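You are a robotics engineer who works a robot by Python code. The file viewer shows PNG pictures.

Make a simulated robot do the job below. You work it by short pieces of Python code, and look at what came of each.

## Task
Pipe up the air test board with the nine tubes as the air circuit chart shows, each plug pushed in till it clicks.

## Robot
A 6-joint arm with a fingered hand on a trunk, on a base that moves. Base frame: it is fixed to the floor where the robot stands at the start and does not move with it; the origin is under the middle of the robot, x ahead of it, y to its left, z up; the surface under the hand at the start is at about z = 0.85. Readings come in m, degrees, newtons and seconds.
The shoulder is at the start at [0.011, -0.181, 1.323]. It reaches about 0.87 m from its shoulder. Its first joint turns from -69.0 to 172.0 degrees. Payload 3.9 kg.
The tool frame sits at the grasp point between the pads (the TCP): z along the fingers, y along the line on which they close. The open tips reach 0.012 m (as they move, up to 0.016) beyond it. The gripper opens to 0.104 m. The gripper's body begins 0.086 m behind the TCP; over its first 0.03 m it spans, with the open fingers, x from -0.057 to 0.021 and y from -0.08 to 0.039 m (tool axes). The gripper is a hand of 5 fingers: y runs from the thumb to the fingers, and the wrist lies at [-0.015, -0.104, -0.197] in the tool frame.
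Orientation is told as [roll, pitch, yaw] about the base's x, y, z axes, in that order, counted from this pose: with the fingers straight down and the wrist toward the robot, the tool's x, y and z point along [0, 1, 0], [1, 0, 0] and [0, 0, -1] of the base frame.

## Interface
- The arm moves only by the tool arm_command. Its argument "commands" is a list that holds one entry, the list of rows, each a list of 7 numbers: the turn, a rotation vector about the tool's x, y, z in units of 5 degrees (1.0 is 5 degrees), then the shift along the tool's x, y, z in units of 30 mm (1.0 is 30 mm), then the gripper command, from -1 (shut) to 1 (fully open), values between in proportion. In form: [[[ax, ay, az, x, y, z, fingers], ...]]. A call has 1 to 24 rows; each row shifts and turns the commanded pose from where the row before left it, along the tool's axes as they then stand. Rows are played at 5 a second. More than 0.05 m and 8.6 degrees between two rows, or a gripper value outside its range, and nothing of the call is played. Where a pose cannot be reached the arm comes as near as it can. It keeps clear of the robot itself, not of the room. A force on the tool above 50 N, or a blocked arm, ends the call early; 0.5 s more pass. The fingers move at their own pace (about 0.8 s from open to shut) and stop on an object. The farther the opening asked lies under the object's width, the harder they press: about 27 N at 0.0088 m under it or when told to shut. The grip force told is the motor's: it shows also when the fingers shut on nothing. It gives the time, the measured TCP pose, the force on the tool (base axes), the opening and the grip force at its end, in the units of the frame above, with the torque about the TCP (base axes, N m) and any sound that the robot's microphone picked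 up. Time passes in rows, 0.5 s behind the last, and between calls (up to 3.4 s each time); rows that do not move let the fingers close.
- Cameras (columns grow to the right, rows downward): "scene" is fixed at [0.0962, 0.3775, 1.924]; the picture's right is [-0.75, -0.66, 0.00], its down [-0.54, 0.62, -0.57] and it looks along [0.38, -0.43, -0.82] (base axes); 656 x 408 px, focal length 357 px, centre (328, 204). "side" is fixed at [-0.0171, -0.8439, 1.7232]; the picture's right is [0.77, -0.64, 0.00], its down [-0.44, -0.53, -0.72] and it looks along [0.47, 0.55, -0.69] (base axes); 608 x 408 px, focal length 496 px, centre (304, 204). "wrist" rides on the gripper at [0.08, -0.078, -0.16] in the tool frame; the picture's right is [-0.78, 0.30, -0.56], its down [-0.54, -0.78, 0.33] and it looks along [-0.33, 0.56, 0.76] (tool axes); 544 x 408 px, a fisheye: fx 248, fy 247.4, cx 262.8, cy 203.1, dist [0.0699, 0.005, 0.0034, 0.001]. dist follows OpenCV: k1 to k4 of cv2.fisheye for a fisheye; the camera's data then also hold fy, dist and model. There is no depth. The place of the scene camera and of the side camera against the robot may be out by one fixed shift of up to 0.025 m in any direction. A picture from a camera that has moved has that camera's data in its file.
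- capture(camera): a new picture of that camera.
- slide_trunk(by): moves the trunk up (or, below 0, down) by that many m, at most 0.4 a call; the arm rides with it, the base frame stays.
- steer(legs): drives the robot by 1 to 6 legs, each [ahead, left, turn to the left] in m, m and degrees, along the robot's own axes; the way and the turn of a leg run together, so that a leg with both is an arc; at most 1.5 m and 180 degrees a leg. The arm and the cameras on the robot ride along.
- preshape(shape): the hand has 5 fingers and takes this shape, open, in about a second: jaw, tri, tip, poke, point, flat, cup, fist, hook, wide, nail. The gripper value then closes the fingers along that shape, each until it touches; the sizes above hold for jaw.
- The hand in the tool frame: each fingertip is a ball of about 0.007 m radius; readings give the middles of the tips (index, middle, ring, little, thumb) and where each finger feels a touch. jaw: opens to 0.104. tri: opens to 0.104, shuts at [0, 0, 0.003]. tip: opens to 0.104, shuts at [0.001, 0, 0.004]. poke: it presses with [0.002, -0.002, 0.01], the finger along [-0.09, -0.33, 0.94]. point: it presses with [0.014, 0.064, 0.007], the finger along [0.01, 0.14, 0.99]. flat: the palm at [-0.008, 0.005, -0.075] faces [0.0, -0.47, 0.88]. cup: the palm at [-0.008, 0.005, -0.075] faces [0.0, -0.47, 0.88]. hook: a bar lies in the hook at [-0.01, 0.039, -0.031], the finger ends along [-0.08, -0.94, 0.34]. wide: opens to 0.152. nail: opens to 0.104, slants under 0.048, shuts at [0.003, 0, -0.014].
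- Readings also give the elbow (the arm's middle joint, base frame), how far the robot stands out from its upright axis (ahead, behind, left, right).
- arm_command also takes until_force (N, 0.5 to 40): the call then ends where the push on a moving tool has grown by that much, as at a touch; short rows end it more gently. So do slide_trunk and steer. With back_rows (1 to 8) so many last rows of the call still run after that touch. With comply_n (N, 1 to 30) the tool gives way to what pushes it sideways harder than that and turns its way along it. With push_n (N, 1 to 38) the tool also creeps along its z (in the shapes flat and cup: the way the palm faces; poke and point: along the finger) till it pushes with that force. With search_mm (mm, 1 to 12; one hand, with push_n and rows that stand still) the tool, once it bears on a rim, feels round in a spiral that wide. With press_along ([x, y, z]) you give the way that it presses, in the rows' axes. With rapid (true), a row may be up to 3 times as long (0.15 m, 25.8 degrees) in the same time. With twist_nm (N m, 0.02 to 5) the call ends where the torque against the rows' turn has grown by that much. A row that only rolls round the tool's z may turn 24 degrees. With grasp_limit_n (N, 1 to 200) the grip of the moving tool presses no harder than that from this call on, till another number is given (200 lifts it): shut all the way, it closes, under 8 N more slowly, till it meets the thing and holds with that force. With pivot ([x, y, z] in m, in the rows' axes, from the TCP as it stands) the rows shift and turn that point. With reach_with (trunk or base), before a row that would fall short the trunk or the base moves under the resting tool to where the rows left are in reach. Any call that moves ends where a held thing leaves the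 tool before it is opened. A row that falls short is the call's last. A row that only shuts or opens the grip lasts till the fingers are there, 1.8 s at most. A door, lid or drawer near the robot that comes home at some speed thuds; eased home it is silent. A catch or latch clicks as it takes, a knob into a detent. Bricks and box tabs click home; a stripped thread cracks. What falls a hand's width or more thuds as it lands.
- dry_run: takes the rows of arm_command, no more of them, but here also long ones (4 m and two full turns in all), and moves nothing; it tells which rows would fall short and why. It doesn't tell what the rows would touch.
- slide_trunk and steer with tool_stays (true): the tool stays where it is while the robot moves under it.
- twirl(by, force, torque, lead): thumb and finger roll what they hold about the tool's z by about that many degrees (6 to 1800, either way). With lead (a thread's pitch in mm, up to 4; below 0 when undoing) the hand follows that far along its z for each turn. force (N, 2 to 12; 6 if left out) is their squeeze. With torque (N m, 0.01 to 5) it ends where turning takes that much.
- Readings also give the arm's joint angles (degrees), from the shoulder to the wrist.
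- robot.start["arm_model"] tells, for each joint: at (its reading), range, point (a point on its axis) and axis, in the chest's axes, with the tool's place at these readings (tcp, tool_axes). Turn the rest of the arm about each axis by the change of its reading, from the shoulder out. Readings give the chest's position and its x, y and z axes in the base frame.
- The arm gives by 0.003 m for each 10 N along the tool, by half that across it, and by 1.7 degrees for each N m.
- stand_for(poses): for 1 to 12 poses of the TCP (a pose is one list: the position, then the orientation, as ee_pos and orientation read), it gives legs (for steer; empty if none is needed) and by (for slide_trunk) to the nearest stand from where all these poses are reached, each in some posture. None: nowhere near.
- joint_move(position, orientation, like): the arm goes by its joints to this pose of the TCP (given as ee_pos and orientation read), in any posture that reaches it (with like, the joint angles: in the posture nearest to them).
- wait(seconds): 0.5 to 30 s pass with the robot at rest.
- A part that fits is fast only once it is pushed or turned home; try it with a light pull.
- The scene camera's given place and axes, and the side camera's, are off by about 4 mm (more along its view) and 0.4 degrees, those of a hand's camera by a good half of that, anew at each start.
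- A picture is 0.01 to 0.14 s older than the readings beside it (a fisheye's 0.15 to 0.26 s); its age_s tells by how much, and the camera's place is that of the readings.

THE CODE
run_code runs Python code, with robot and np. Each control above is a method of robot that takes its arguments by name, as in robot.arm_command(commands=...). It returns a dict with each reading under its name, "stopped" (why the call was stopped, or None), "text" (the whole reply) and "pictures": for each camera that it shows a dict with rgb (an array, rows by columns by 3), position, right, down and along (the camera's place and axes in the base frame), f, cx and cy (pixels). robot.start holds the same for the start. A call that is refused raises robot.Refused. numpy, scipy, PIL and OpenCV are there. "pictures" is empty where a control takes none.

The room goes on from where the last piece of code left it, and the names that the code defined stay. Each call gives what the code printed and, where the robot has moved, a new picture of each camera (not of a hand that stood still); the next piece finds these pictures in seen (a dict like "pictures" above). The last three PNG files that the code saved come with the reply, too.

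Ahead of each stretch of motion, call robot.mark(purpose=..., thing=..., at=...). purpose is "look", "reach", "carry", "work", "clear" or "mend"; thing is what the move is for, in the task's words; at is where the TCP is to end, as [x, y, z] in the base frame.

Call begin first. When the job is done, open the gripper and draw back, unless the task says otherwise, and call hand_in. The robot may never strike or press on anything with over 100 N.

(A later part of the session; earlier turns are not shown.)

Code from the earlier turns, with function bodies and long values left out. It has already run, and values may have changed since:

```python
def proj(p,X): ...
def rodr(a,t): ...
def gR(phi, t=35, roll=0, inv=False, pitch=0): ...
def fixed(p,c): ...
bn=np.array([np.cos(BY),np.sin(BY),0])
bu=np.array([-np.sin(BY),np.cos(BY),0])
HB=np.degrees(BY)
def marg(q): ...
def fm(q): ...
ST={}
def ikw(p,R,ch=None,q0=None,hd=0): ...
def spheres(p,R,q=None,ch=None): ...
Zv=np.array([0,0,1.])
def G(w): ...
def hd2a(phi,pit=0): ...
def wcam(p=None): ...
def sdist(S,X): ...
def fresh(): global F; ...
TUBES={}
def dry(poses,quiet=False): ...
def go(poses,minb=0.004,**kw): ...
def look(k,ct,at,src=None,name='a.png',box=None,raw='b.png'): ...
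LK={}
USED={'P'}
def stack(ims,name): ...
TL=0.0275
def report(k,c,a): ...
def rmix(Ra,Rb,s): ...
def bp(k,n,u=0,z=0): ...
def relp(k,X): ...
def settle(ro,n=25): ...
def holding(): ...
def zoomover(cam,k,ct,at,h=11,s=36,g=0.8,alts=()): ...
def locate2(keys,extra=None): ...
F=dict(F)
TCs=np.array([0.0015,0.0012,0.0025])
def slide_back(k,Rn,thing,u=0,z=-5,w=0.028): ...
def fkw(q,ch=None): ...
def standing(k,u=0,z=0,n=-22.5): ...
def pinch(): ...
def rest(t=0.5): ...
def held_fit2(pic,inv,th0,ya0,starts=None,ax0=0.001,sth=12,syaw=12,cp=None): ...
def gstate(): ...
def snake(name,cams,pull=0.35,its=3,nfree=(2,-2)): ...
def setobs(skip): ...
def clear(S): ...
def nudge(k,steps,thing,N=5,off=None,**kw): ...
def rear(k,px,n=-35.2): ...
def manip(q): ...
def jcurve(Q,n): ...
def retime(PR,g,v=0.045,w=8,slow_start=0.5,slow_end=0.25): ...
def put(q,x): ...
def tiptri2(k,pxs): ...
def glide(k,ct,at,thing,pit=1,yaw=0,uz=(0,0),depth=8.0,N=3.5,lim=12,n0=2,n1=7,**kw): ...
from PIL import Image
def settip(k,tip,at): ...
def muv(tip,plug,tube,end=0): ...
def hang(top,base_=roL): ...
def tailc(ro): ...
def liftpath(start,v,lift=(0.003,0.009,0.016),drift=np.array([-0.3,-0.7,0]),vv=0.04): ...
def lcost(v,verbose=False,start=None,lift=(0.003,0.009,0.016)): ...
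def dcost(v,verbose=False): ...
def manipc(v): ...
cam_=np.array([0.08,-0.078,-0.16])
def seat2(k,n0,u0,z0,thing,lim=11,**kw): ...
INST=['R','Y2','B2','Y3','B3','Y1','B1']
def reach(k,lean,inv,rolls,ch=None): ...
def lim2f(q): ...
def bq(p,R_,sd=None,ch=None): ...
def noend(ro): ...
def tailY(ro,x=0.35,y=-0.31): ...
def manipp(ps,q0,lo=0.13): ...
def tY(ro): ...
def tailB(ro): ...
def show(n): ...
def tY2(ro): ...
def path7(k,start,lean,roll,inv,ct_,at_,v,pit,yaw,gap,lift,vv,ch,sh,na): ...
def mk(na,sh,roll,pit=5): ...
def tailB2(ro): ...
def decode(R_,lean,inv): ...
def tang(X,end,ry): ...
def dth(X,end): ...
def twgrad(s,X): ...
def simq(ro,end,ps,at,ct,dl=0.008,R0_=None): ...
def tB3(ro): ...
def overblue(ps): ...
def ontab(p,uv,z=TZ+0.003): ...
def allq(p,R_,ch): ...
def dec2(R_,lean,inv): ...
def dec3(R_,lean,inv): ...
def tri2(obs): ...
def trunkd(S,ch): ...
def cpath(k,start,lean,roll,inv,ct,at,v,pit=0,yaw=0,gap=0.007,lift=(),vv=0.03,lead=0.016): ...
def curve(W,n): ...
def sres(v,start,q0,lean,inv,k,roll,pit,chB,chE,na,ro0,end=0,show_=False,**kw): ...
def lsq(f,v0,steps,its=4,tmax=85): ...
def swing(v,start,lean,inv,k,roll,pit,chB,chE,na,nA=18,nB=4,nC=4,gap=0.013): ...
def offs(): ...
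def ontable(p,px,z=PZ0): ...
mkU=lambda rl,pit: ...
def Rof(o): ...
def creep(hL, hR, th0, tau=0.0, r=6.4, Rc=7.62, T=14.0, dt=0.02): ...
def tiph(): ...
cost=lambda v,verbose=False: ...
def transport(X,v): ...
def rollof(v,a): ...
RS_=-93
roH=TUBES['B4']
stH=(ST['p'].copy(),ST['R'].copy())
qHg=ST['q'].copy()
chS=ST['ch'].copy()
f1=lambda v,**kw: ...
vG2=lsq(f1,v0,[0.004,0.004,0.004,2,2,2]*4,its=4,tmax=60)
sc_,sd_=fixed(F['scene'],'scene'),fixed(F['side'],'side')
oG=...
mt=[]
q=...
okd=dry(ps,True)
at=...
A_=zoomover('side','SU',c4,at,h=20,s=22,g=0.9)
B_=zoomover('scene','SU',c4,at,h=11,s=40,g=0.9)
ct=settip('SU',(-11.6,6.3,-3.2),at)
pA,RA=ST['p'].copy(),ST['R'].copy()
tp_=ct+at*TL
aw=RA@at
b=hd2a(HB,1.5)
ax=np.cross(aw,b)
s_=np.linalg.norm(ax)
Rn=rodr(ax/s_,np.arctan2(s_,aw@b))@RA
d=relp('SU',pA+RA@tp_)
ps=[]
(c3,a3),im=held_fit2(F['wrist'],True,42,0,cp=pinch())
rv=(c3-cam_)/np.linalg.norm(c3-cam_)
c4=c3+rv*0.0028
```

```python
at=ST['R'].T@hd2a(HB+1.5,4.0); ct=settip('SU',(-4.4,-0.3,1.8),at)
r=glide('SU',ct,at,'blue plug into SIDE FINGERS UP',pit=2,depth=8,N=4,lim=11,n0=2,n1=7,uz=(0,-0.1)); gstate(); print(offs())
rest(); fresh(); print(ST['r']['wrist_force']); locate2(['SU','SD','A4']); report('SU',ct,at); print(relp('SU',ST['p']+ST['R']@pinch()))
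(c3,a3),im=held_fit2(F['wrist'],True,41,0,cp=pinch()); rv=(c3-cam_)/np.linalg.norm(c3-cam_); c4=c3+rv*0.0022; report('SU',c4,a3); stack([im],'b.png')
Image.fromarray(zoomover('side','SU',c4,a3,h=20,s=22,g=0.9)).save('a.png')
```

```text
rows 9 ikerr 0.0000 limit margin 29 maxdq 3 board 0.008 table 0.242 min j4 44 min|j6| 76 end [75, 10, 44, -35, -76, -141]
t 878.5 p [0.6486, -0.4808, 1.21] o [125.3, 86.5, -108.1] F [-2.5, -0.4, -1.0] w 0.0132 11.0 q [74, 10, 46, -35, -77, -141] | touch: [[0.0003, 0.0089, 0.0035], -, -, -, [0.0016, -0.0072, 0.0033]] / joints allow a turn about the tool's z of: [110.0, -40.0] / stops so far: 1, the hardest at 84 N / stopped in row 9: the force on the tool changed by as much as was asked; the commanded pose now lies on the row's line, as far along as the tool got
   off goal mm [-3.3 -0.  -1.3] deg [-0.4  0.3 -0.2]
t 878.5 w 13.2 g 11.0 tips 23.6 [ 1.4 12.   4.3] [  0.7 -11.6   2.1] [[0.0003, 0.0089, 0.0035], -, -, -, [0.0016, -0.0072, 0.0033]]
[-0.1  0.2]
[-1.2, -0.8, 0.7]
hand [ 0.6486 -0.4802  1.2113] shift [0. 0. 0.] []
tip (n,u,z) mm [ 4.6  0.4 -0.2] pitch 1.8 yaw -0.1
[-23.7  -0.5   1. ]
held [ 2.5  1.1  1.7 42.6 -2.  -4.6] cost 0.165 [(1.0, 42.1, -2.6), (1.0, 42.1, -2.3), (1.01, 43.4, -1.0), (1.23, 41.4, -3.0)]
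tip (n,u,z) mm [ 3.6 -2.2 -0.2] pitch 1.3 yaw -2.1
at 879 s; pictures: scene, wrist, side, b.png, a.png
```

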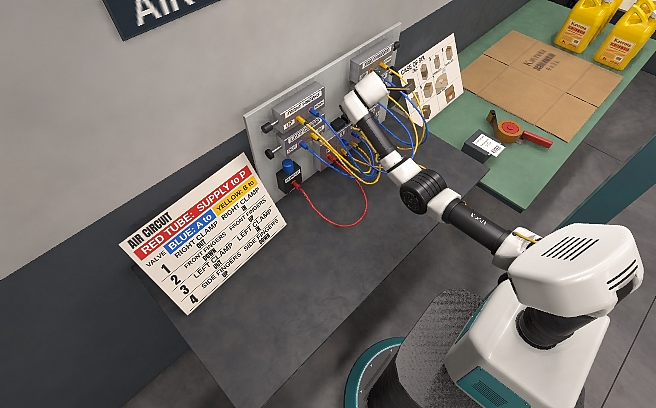

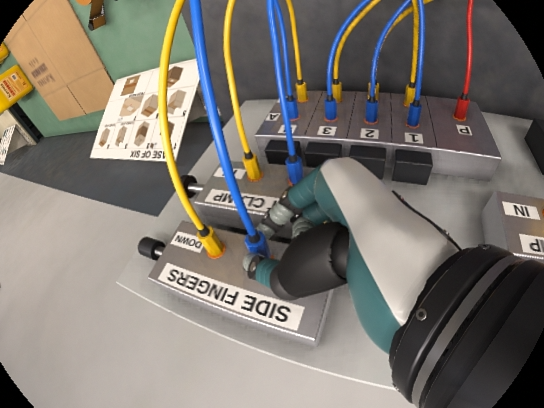

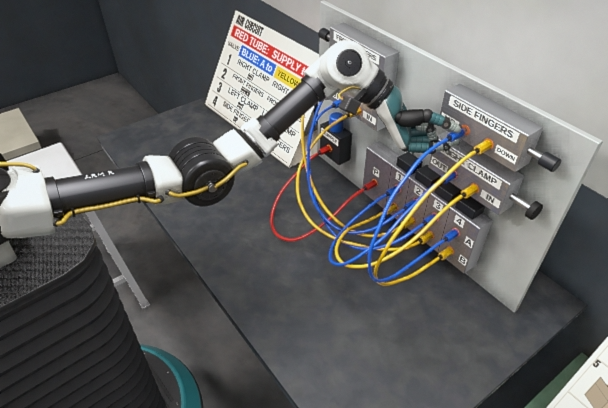

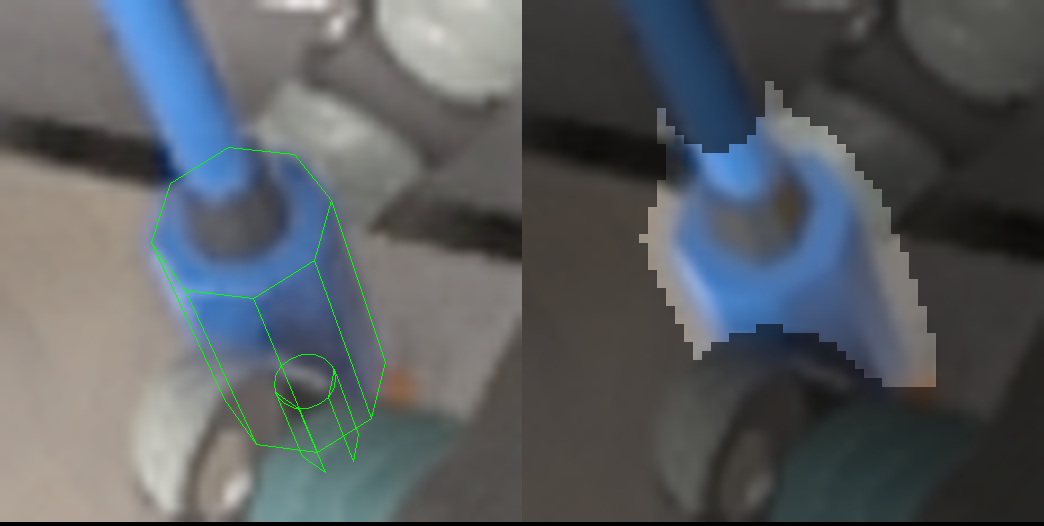

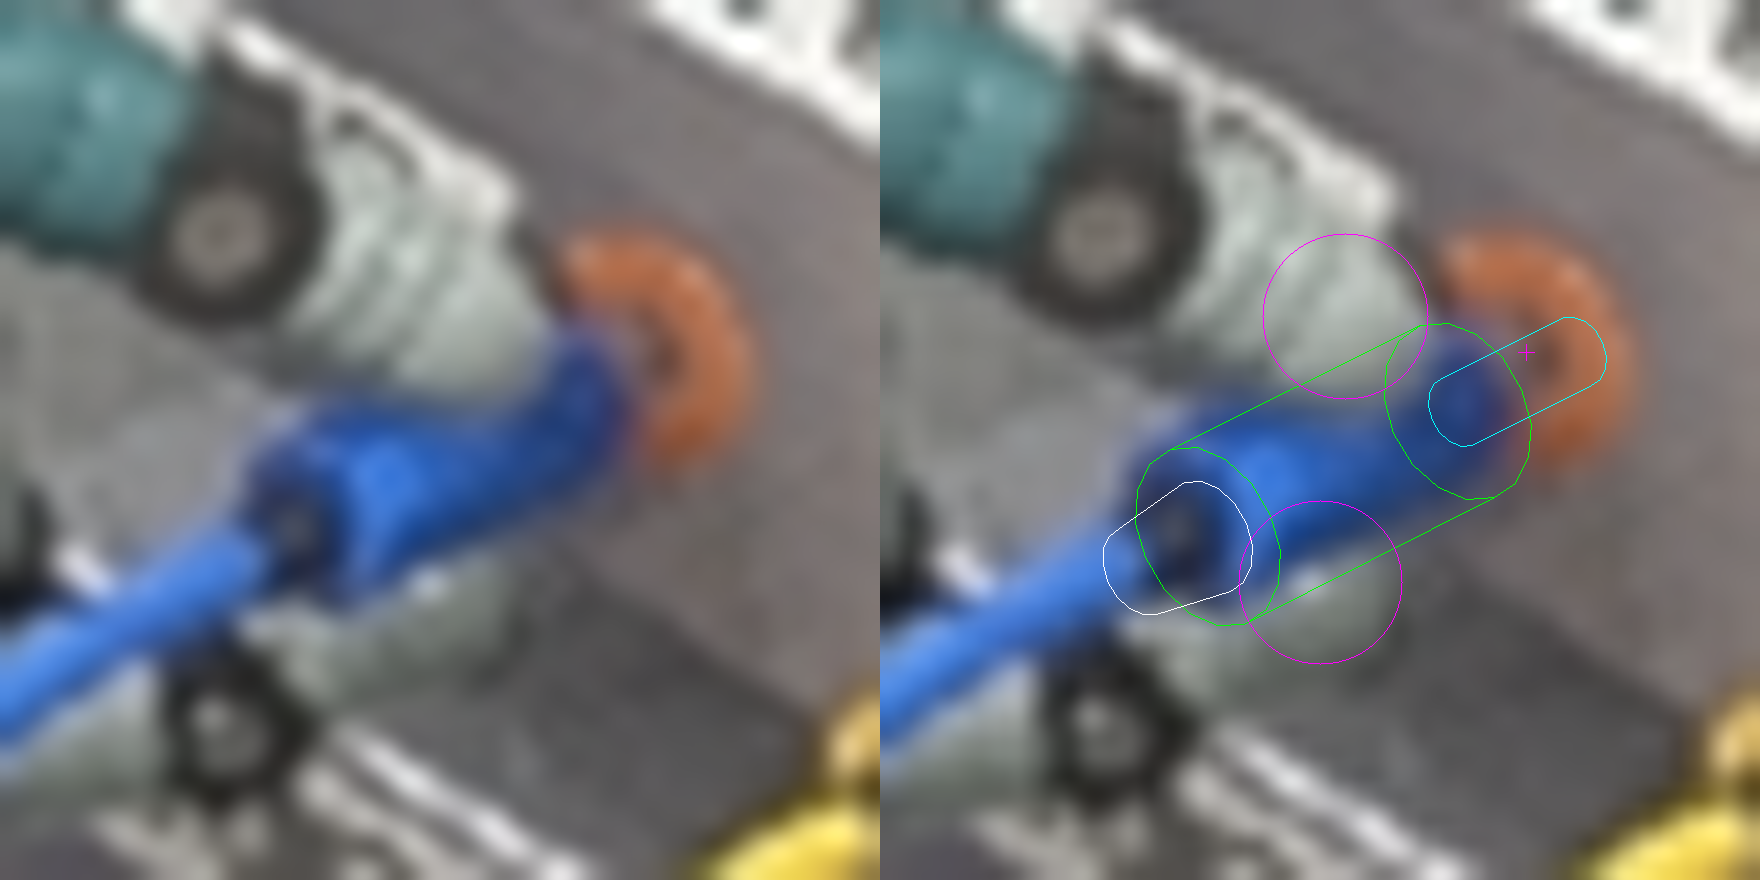

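```python
r=nudge('SU',[(1.1,-0.4,0),(2.2,-0.7,0),(3.3,-0.8,0),(4.1,-0.8,0)],'blue plug into SIDE FINGERS UP',N=4,grasp_limit_n=12); gstate()
rest(); fresh(); print(ST['r']['wrist_force'],offs()); locate2(['SU','SD','A4']); print(relp('SU',ST['p']+ST['R']@pinch()))
(c3,a3),im=held_fit2(F['wrist'],True,42,0,cp=pinch()); rv=(c3-cam_)/np.linalg.norm(c3-cam_); c4=c3+rv*0.0025; report('SU',c4,a3); Image.fromarray(zoomover('side','SU',c4,a3,h=20,s=22,g=0.9)).save('a.png')
sd_=fixed(F['side'],'side'); x0,y0,s,_=LK['side']; print([((proj(sd_,bp('SU',n_))[0]-[x0,y0])*s).round() for n_ in (-38,-35)])
```

```text
t 880.3 p [0.6488, -0.4819, 1.2106] o [125.9, 86.6, -107.3] F [-0.1, -0.1, 0.7] w 0.0136 11.6 q [74, 10, 45, -35, -77, -141] | touch: [[0.0003, 0.0076, 0.0022], -, -, -, [0.0001, -0.0071, 0.0035]] / joints allow a turn about the tool's z of: [110.0, -40.0] / stops so far: 1, the hardest at 84 N / stopped in row 4: the force on the tool changed by as much as was asked; the commanded pose now lies on the row's line, as far along as the tool got
   off goal mm [-3.8 -0.7 -0.7] deg [ 0.1 -0.   0.1]
moved [ 0.3 -1.7 -0.7]
t 880.3 w 13.6 g 11.6 tips 24.1 [ 0.2 12.5  2.6] [  0.7 -11.6   2.1] [[0.0003, 0.0076, 0.0022], -, -, -, [0.0001, -0.0071, 0.0035]]
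[-0.6, -0.1, -0.7] [0.8 0.6]
hand [ 0.6501 -0.4809  1.2101] shift [ 0.5  1.  -0.1] ['SD']
[-22.1  -0.1  -0.5]
held [ 1.1  1.3  2.3 39.8 -3.5 40.8] cost 0.156 [(1.0, 39.6, -3.6), (1.01, 39.3, -4.1), (1.01, 40.4, -2.9), (1.03, 39.9, -3.3)]
tip (n,u,z) mm [ 6.9 -1.1 -1.1] pitch 2.5 yaw 0.8
[array([322., 523.]), array([348., 509.])]
at 881 s; pictures: scene, wrist, side, a.png
```

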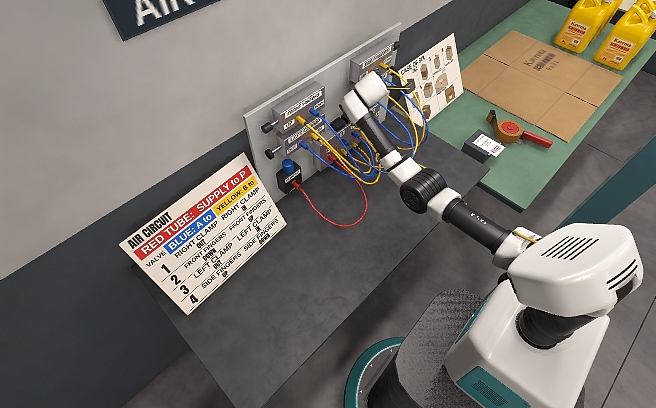

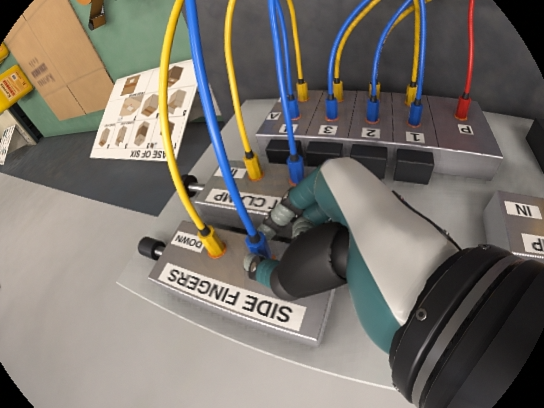

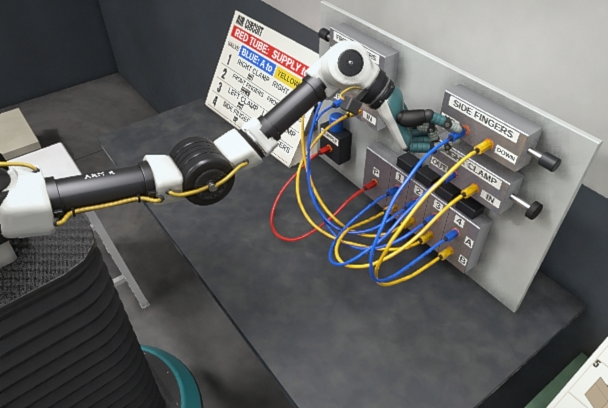

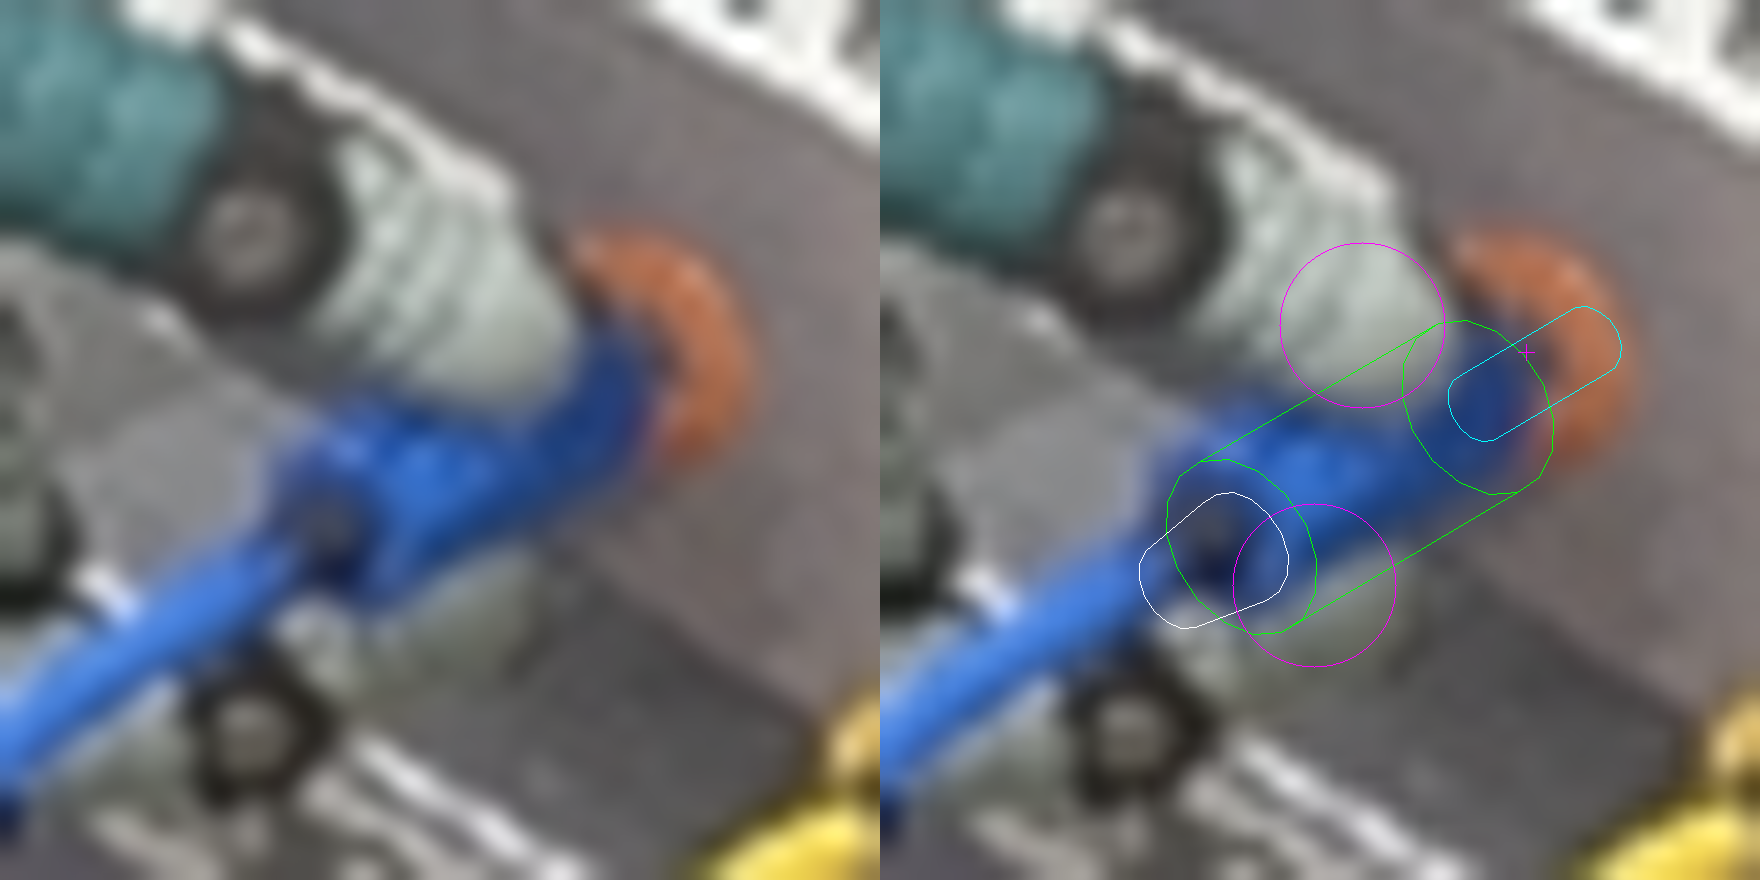

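```python
r=slide_back('SU',gR(HB,42,-91,True),'blue plug into SIDE FINGERS UP',u=-0.5,z=-3,w=0.026)
rest(); fresh(); locate2(['SU','SD','A4']); look('SU',*standing('SU',-0.5,-2),F); gstate()
```

```text
rows 5 ikerr 0.0000 limit margin 27 maxdq 6 board 0.009 table 0.229 min j4 44 min|j6| 76 end [69, 12, 58, -29, -82, -145]
t 882.7 p [0.6269, -0.4803, 1.2078] o [149.5, 89.3, -82.2] F [-0.7, 0.3, 0.0] w 0.0289 0.0 q [69, 11, 58, -30, -83, -145] | joints allow a turn about the tool's z of: [110.0, -70.0] / stops so far: 1, the hardest at 84 N
   off goal mm [-0.  -1.2 -0.7] deg [ 0.3 -0.2 -0. ]
hand [ 0.6271 -0.4797  1.2085] shift [0.5 1.  0.1] ['SD']
t 883.2 w 29.2 g 0.0 tips 41.1 [-0.5 20.6  3.5] [ -0.4 -20.5   2.5] None
at 883 s; pictures: scene, wrist, side, a.png
```

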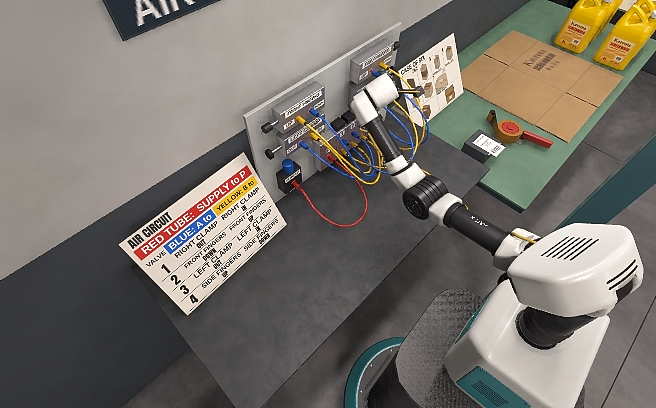

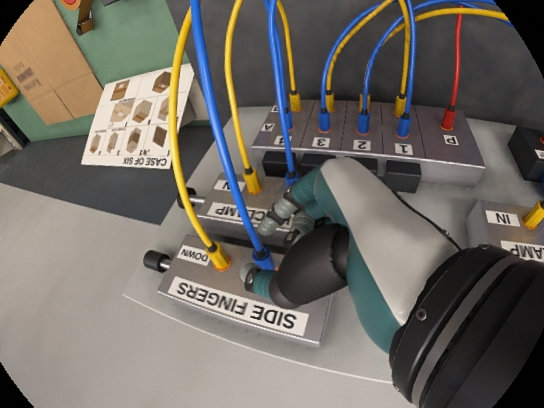

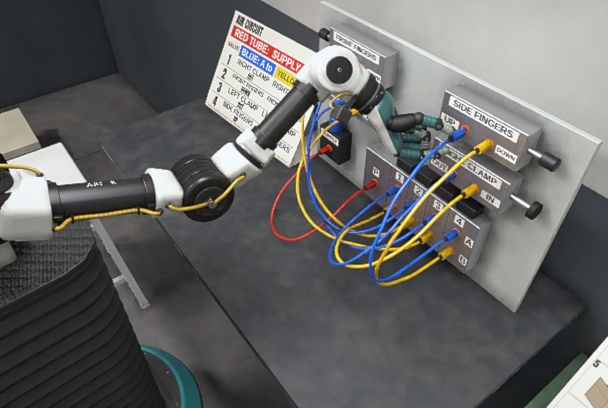

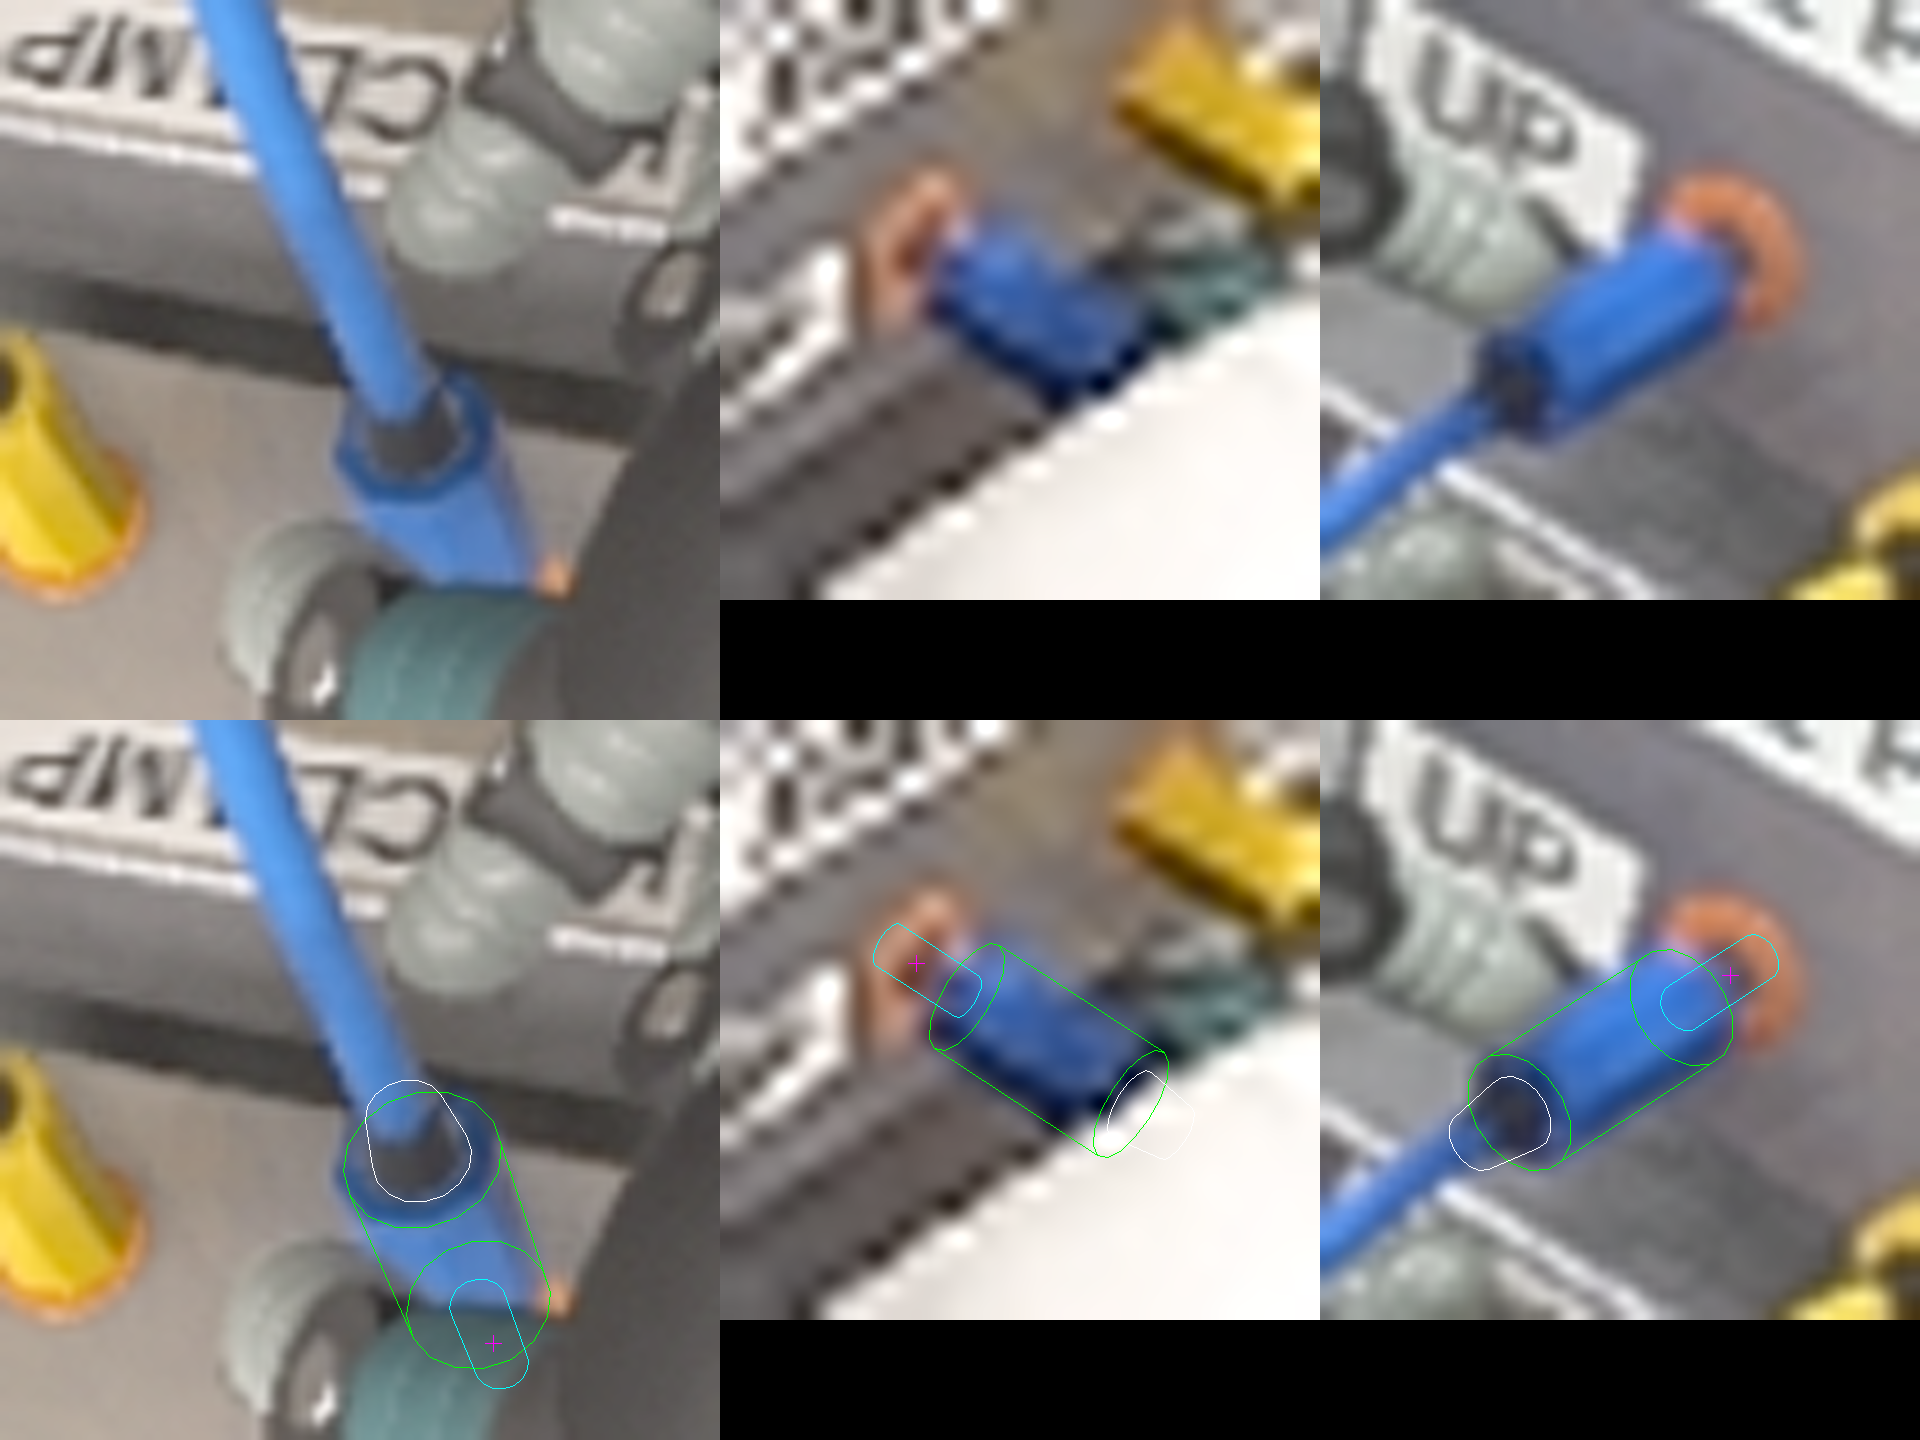

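```python
u0,z0=rear('SU',(415,438)); t_=tiptri2('SU',{'wrist':(415,438),'side':(1515,385)}); R_=ST['R']
p=bp('SU',-33)-R_@TCs-R_[:,2]*0.028-bn*0.012; q,e=ikw(p,R_,ST['ch'],ST['q']); S=spheres(p,R_,q,ST['ch']); dd={n:int(sdist(S,TUBES[n].X)*1000) for n in INST if sdist(S,TUBES[n].X)<0.06}; print(dd)
if abs(u0)<3 and abs(z0)<4 and -37.5<t_[0]<-33:
    ok=seat2('SU',-35.2,u0,z0,'blue plug in SIDE FINGERS UP',out=0.028,back=0.012); print(ok,sorted(USED),len(USED))
```

```text
rear u,z [-1.9 -3.7]
tip [-37.6  -0.9  -2.4] res [ 0.1  0.5 -0.2  1.1]
{}
at 883 s; pictures: none, as the robot has not moved
```

```python
u0,z0=rear('SU',(415,438),n=-36.2)
ok=seat2('SU',-36.2,u0,z0,'blue plug in SIDE FINGERS UP',out=0.028,back=0.012); print(ok,sorted(USED),len(USED))
```

```text
rear u,z [-1.5 -3.2]
rows 3 ikerr 0.0000 limit margin 27 maxdq 1 board 0.033 table 0.229 min j4 57 min|j6| 82 end [70, 12, 57, -29, -82, -145]
t 884.3 p [0.626, -0.482, 1.2082] o [149.1, 89.2, -82.9] F [-0.1, -0.3, -0.3] w 0.0066 0.0 q [69, 11, 58, -30, -83, -145] | touch: [[-0.0005, 0.0032, 0.004], -, -, -, -] / joints allow a turn about the tool's z of: [110.0, -70.0] / stops so far: 1, the hardest at 84 N
   off goal mm [-2.3 -0.4  0.7] deg [-0.   0.  -0.2]
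tips [0.0011, 0.0093, 0.0041] [0.0001, -0.0125, 0.003] pinch [-43.1  -3.   -1.2] touch [[-0.0005, 0.0032, 0.004], -, -, -, -]
t 885.1 w 0.5 g 6.3 tips 19.3 [1.9 7.5 5.1] [ -0.6 -11.8   3.3] [[-0.0005, 0.0018, 0.0042], -, -, -, [-0.0011, -0.0051, 0.0036]]
rows 9 ikerr 0.0000 limit margin 27 maxdq 1 board 0.015 table 0.231 min j4 49 min|j6| 78 end [73, 11, 49, -31, -78, -143]
t 887.3 p [0.636, -0.4813, 1.2109] o [144.1, 89.2, -88.4] F [-17.7, 0.4, -2.7] w 0.0002 11.1 q [72, 11, 51, -31, -80, -143] | touch: [[-0.0001, 0.0021, 0.0044], -, -, -, [-0.0001, -0.0049, 0.0034]] / joints allow a turn about the tool's z of: [110.0, -60.0] / heard: snap / stops so far: 1, the hardest at 84 N
   off goal mm [-9.9 -0.5  1.7] deg [-0.   0.1 -0.7]
[0.0009, 0.006, 0.0054] [0.001, -0.0105, 0.0028] pinch [-35.3  -2.9   2.9]
t 888.4 p [0.6335, -0.48, 1.2087] o [151.1, 89.1, -80.4] F [4.6, -0.7, -0.6] w 0.0002 11.2 q [70, 11, 56, -30, -82, -145] | touch: [[0.0003, 0.0023, 0.0062], -, -, -, [-0.0007, -0.0054, 0.0036]] / joints allow a turn about the tool's z of: [110.0, -80.0] / stops so far: 1, the hardest at 84 N
   off goal mm [11.3  0.6 -1.4] deg [-0.1 -0.1  1. ]
pull N 4.6 [-37.3  -1.4   1.3]
t 889.7 p [0.6219, -0.45, 1.2062] o [147.1, 89.1, -84.6] F [0.6, 0.3, 0.0] w 0.0278 0.1 q [68, 8, 62, -32, -86, -144] | joints allow a turn about the tool's z of: [110.0, -60.0] / stops so far: 1, the hardest at 84 N
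   off goal mm [-1.4  1.3 -2. ] deg [-0.   0.1 -0.2]
True ['A1', 'A2', 'A3', 'A4', 'B1', 'B2', 'B3', 'B4', 'FD', 'FU', 'LI', 'LO', 'P', 'RI', 'RO', 'S', 'SD', 'SU'] 18
at 890 s; pictures: scene, wrist, side
```

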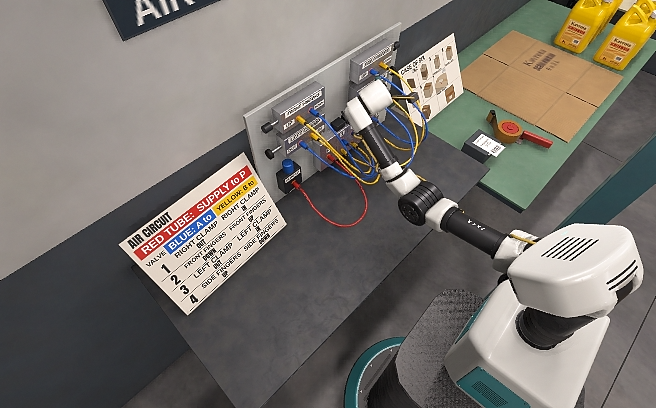

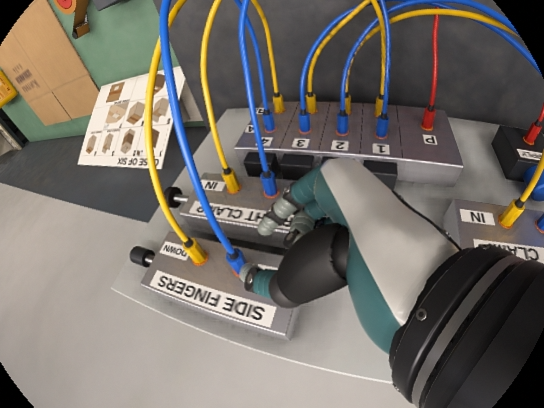

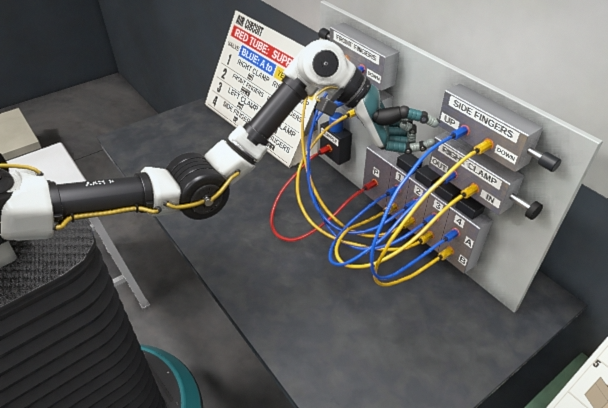

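```python
fresh(); sc_,sd_=fixed(F['scene'],'scene'),fixed(F['side'],'side')
ro=oG[1].copy(); ro.tw=None; ro.hold(0,bp('SU',-13.9),bn); setobs('B4'); settle(ro); TUBES['B4']=ro; TUBES['B4'].X=snake('B4',[sc_,sd_,wcam(F['wrist'])]); TUBES['Y4'].X=snake('Y4',[sc_,sd_,wcam(F['wrist'])])
if 'B4' not in INST: INST.append('B4')
pA,RA=ST['p'].copy(),ST['R'].copy(); pE=np.array([0.33,-0.40,1.19])
C=curve([(pA,RA),(pA-bn*0.07+bu*0.035+Zv*0.005,RA),(pE,RA)],10); gs=[G(0.027)]*3+[G(0.04),G(0.06),G(0.085),1,1,1,1]; psE=[(p,R_,min(1,g)) for (p,R_,_),g in zip(C,gs)]
q=ST['q'].copy()
for p,R_,g in psE:
    q,e=ikw(p,R_,ST['ch'],q); S=spheres(p,R_,q,ST['ch']); print(p.round(3),fm(q),'%.4f m%.2f trunk %d'%(e,manip(q),trunkd(S,ST['ch']).min()*1000),np.round(clear(S),3),{n:int(sdist(S,TUBES[n].X)*1000) for n in INST if sdist(S,TUBES[n].X)<0.07})
print(dry(psE,True))
```

```text
B4 max shift 28 mm
Y4 max shift 7 mm
[ 0.607 -0.442  1.207] [64, 8, 68, -32, -89, -146] 0.0000 m0.37 trunk 164 [0.067 0.203] {'B3': 65, 'B4': 40}
[ 0.589 -0.435  1.207] [62, 8, 75, -32, -92, -148] 0.0000 m0.40 trunk 152 [0.086 0.189] {'B4': 46}
[ 0.567 -0.429  1.207] [59, 8, 81, -32, -95, -149] 0.0000 m0.43 trunk 139 [0.108 0.175] {'B4': 51}
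[ 0.543 -0.423  1.206] [56, 8, 88, -33, -99, -151] 0.0000 m0.45 trunk 127 [0.132 0.16 ] {'B4': 57}
[ 0.515 -0.418  1.205] [53, 8, 95, -33, -103, -153] 0.0000 m0.46 trunk 115 [0.16  0.146] {'B4': 66}
[ 0.484 -0.413  1.203] [50, 8, 103, -33, -107, -155] 0.0000 m0.44 trunk 103 [0.19  0.134] {}
[ 0.45  -0.409  1.2  ] [47, 8, 111, -34, -111, -158] 0.0000 m0.40 trunk 92 [0.223 0.123] {}
[ 0.413 -0.405  1.197] [44, 9, 119, -34, -115, -160] 0.0045 m0.34 trunk 84 [0.26  0.114] {}
[ 0.373 -0.402  1.194] [41, 10, 127, -35, -115, -163] 0.0378 m0.28 trunk 78 [0.299 0.108] {}
[ 0.33 -0.4   1.19] [38, 11, 136, -36, -115, -166] 0.0764 m0.23 trunk 74 [0.341 0.106] {}
would fall short: row 9, 10 (row 9: joint 5 at its end (1 is at the shoulder); short by 0.04 m and 0.0 degrees; the last pose is in reach with the trunk moved by -0.1 m; with reach_with the robot looks for a place from which the rows are in reach)
False
at 890 s; pictures: scene, wrist, side
```

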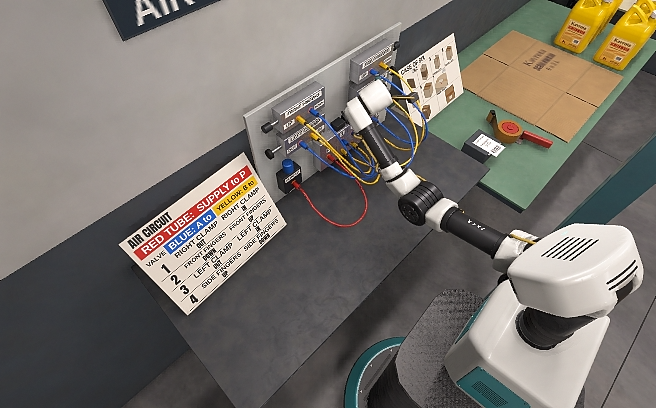

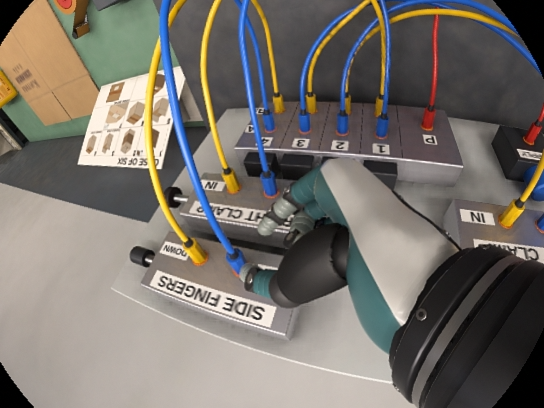

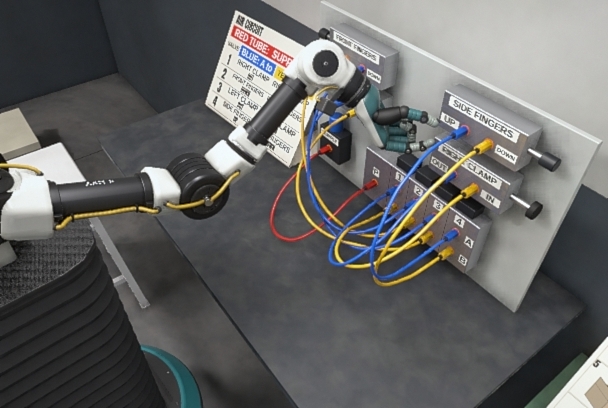

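```python
best=None
for hd_,pit_ in ((0,40),(15,35),(25,30),(20,45),(35,25)):
    RE=gR(HB+hd_,42,-91,True,pitch=pit_); pE=np.array([0.32,-0.38,1.16])
    C=curve([(pA,RA),(pA-bn*0.07+bu*0.035+Zv*0.005,RA),(pE,RE)],11); gs=[G(0.027)]*3+[G(0.035),G(0.05),G(0.07),G(0.09),1,1,1,1]; pp=[(p,R_,min(1,g)) for (p,R_,_),g in zip(C,gs)]
    q=ST['q'].copy(); o=[]
    for p,R_,g in pp: q,e=ikw(p,R_,ST['ch'],q); S=spheres(p,R_,q,ST['ch']); o.append((e,marg(q),manip(q),trunkd(S,ST['ch']).min(),min(sdist(S,TUBES[n].X) for n in INST),clear(S)[1],q[1]))
    o=np.array(o); print(hd_,pit_,fm(q),o[:,0].max().round(4),o[:,1:].min(0).round(3),(o[:,4]*1000).astype(int))
    sc=min(o[:,1].min(),15)+o[-1,4]*30
    if o[:,0].max()<0.001 and o[:,3].min()>0.04 and o[:,2].min()>0.15 and o[:,6].min()>3 and o[4:,4].min()>0.055 and (best is None or sc>best[0]): best=(sc,pp)
if best and dry(best[1],True):
    psE=best[1]; robot.mark(purpose='clear',thing='air test board',at=psE[-1][0].tolist())
    r=go(psE); rest(); fresh(); gstate()
    Image.fromarray(F['side']['rgb'][0:320,200:580]).resize((1520,1280),Image.LANCZOS).save('a.png'); Image.fromarray(F['scene']['rgb'][30:260,220:460]).resize((1440,1380),Image.LANCZOS).save('b.png')
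```

```text
0 40 [3, 4, 144, -43, -72, -126] 0.0 [ 0.438  0.203 -0.022  0.041  0.102  3.569] [ 40  46  52  58  66  75  86 100 118 139 166]
15 35 [-20, 55, 144, -25, -80, -84] 0.0717 [0.    0.012 0.059 0.041 0.105 8.159] [ 40  46  52  58  66  75  87 102 120 142 170]
25 30 [-25, 64, 144, -13, -71, -83] 0.093 [0.    0.022 0.084 0.04  0.108 8.309] [ 40  46  52  58  66  75  87 102 121 143 172]
20 45 [-31, 67, 144, -41, -69, -55] 0.0303 [0.    0.    0.069 0.041 0.105 8.284] [ 40  46  52  58  66  76  87 101 119 141 169]
35 25 [-23, 52, 144, 1, -57, -109] 0.1608 [0.    0.016 0.093 0.04  0.113 8.4  ] [ 40  46  51  58  66  75  87 102 121 144 173]
at 890 s; pictures: none, as the robot has not moved
```

```python
for qe in ([22,14,122,-35,-92,-120],[15,18,120,-35,-90,-105],[8,20,118,-40,-88,-90],[25,18,125,-30,-95,-125]):
    qE=put(ST['q'],np.array(qe,float)); pE,RE=fkw(qE,ST['ch']); S=spheres(pE,RE,qE,ST['ch']); print(qe,pE.round(3),np.round(dec3(RE,42,True)),'m%.2f trunk %d tubes %d table %d'%(manip(qE),trunkd(S,ST['ch']).min()*1000,min(sdist(S,TUBES[n].X) for n in INST)*1000,clear(S)[1]*1000))
qE=put(ST['q'],np.array([22,17,125,-35,-95,-118.])); q1=ikw(pA-bn*0.08+bu*0.035+Zv*0.005,RA,ST['ch'],ST['q'])[0]
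Q=jcurve([ikw(pA,RA,ST['ch'],ST['q'])[0],q1,put(q1,np.array([42,10,112,-35,-102,-142.])),qE],100); PR=[fkw(q,ST['ch']) for q in Q]; PR[0]=(pA,RA); pp=retime(PR,G(0.027)); n_=len(pp)
psE=[(p,R_,float(min(1,G(0.027+0.085*np.clip((i-n_*0.35)/(n_*0.45),0,1))))) for i,(p,R_,g) in enumerate(pp)]
q=ST['q'].copy()
for p,R_,g in psE:
    q,e=ikw(p,R_,ST['ch'],q); S=spheres(p,R_,q,ST['ch']); print(p.round(3),fm(q),'g%.2f %.4f m%.2f trunk %d'%(g,e,manip(q),trunkd(S,ST['ch']).min()*1000),np.round(clear(S),3),int(min(sdist(S,TUBES[n].X) for n in INST)*1000))
print(dry(psE,True))
```

```text
[22, 14, 122, -35, -92, -120] [ 0.397 -0.436  1.128] [342. -83.  25.] m0.34 trunk 45 tubes 76 table 122
[15, 18, 120, -35, -90, -105] [ 0.378 -0.456  1.084] [333. -78.  27.] m0.34 trunk 62 tubes 68 table 128
[8, 20, 118, -40, -88, -90] [ 0.347 -0.471  1.05 ] [323. -74.  31.] m0.35 trunk 67 tubes 61 table 119
[25, 18, 125, -30, -95, -125] [ 0.398 -0.441  1.164] [347. -86.  25.] m0.29 trunk 71 tubes 76 table 123
[ 0.597 -0.438  1.21 ] [63, 8, 72, -33, -90, -146] g-0.48 0.0000 m0.39 trunk 157 [0.077 0.196] 43
[ 0.559 -0.431  1.207] [57, 8, 83, -34, -95, -147] g-0.48 0.0000 m0.43 trunk 133 [0.112 0.167] 49
[ 0.52  -0.43   1.199] [51, 8, 94, -34, -97, -145] g-0.48 0.0000 m0.45 trunk 110 [0.145 0.14 ] 53
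[ 0.482 -0.434  1.188] [45, 10, 103, -35, -99, -141] g-0.39 0.0000 m0.44 trunk 91 [0.175 0.118] 56
[ 0.445 -0.438  1.176] [38, 12, 111, -35, -99, -135] g0.06 0.0000 m0.40 trunk 75 [0.205 0.106] 60
[ 0.411 -0.442  1.163] [31, 14, 118, -35, -98, -128] g0.52 0.0000 m0.36 trunk 64 [0.232 0.108] 68
[ 0.389 -0.444  1.153] [25, 16, 123, -35, -96, -122] g0.97 0.0000 m0.32 trunk 60 [0.251 0.12 ] 76
[ 0.377 -0.445  1.147] [22, 17, 125, -35, -95, -118] g1.00 0.0000 m0.31 trunk 61 [0.262 0.129] 82
True
at 890 s; pictures: scene, wrist, side
```

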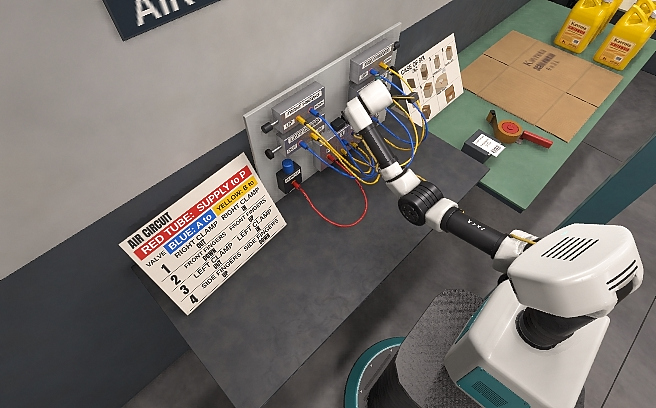

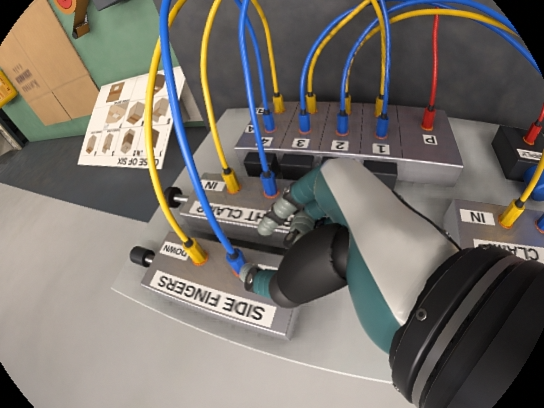

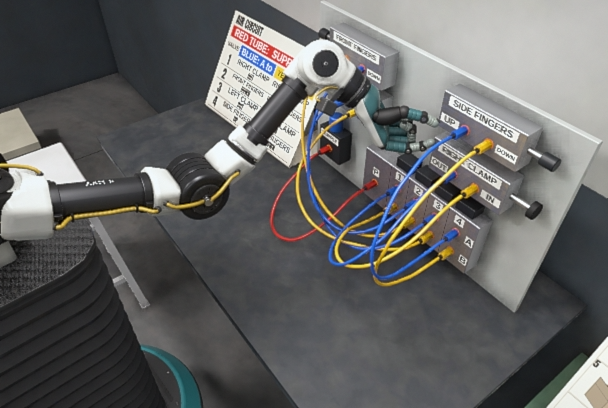

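```python
qE=put(ST['q'],np.array([13,21,129,-36,-98,-108.]))
Q=jcurve([ikw(pA,RA,ST['ch'],ST['q'])[0],q1,put(q1,np.array([40,11,114,-35,-103,-141.])),qE],100); PR=[fkw(q,ST['ch']) for q in Q]; PR[0]=(pA,RA); pp=retime(PR,G(0.027),v=0.035); n_=len(pp)
psE=[(p,R_,float(min(1,G(0.027+0.085*np.clip((i-n_*0.35)/(n_*0.4),0,1))))) for i,(p,R_,g) in enumerate(pp)]
q=ST['q'].copy(); o=[]
for p,R_,g in psE:
    q,e=ikw(p,R_,ST['ch'],q); S=spheres(p,R_,q,ST['ch']); o.append((marg(q),manip(q),trunkd(S,ST['ch']).min(),clear(S)[1],min(sdist(S,TUBES[n].X) for n in INST)))
o=np.array(o); print(psE[-1][0],o.min(0).round(3),(o[:,4]*1000).astype(int))
if o[:,0].min()>8 and o[:,2].min()>0.04 and dry(psE,True):
    robot.mark(purpose='clear',thing='air test board',at=psE[-1][0].tolist())
    r=go(psE); rest(); fresh(); gstate()
    Image.fromarray(F['side']['rgb'][0:320,200:580]).resize((1520,1280),Image.LANCZOS).save('a.png'); Image.fromarray(F['scene']['rgb'][30:260,220:460]).resize((1440,1380),Image.LANCZOS).save('b.png'); Image.fromarray(F['wrist']['rgb']).resize((1632,1224),Image.LANCZOS).save('c.png')
```

```text
[ 0.3313 -0.4552  1.1151] [14.855  0.263  0.064  0.106  0.042] [ 41  47  49  50  52  54  60  71  84  97 105]
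rows 11 ikerr 0.0000 limit margin 15 maxdq 10 board 0.072 table 0.106 min j4 70 min|j6| 89 end [13, 21, 129, -36, -98, -108]
t 893.0 p [0.3317, -0.457, 1.1168] o [-113.1, 61.1, -6.9] F [0.1, -0.8, -0.2] w 0.0966 0.1 q [15, 20, 129, -37, -98, -110] | joints allow a turn about the tool's z of: [250.0, -80.0] / stops so far: 1, the hardest at 84 N
   off goal mm [ 0.4 -1.8  1.7] deg [ 0.1  0.1 -0.1]
t 893.6 w 96.6 g 0.0 tips 116.7 [-0.1 57.6  2.9] [  0.2 -59.1   0.7] None
at 894 s; pictures: scene, wrist, side, a.png, b.png, c.png
```

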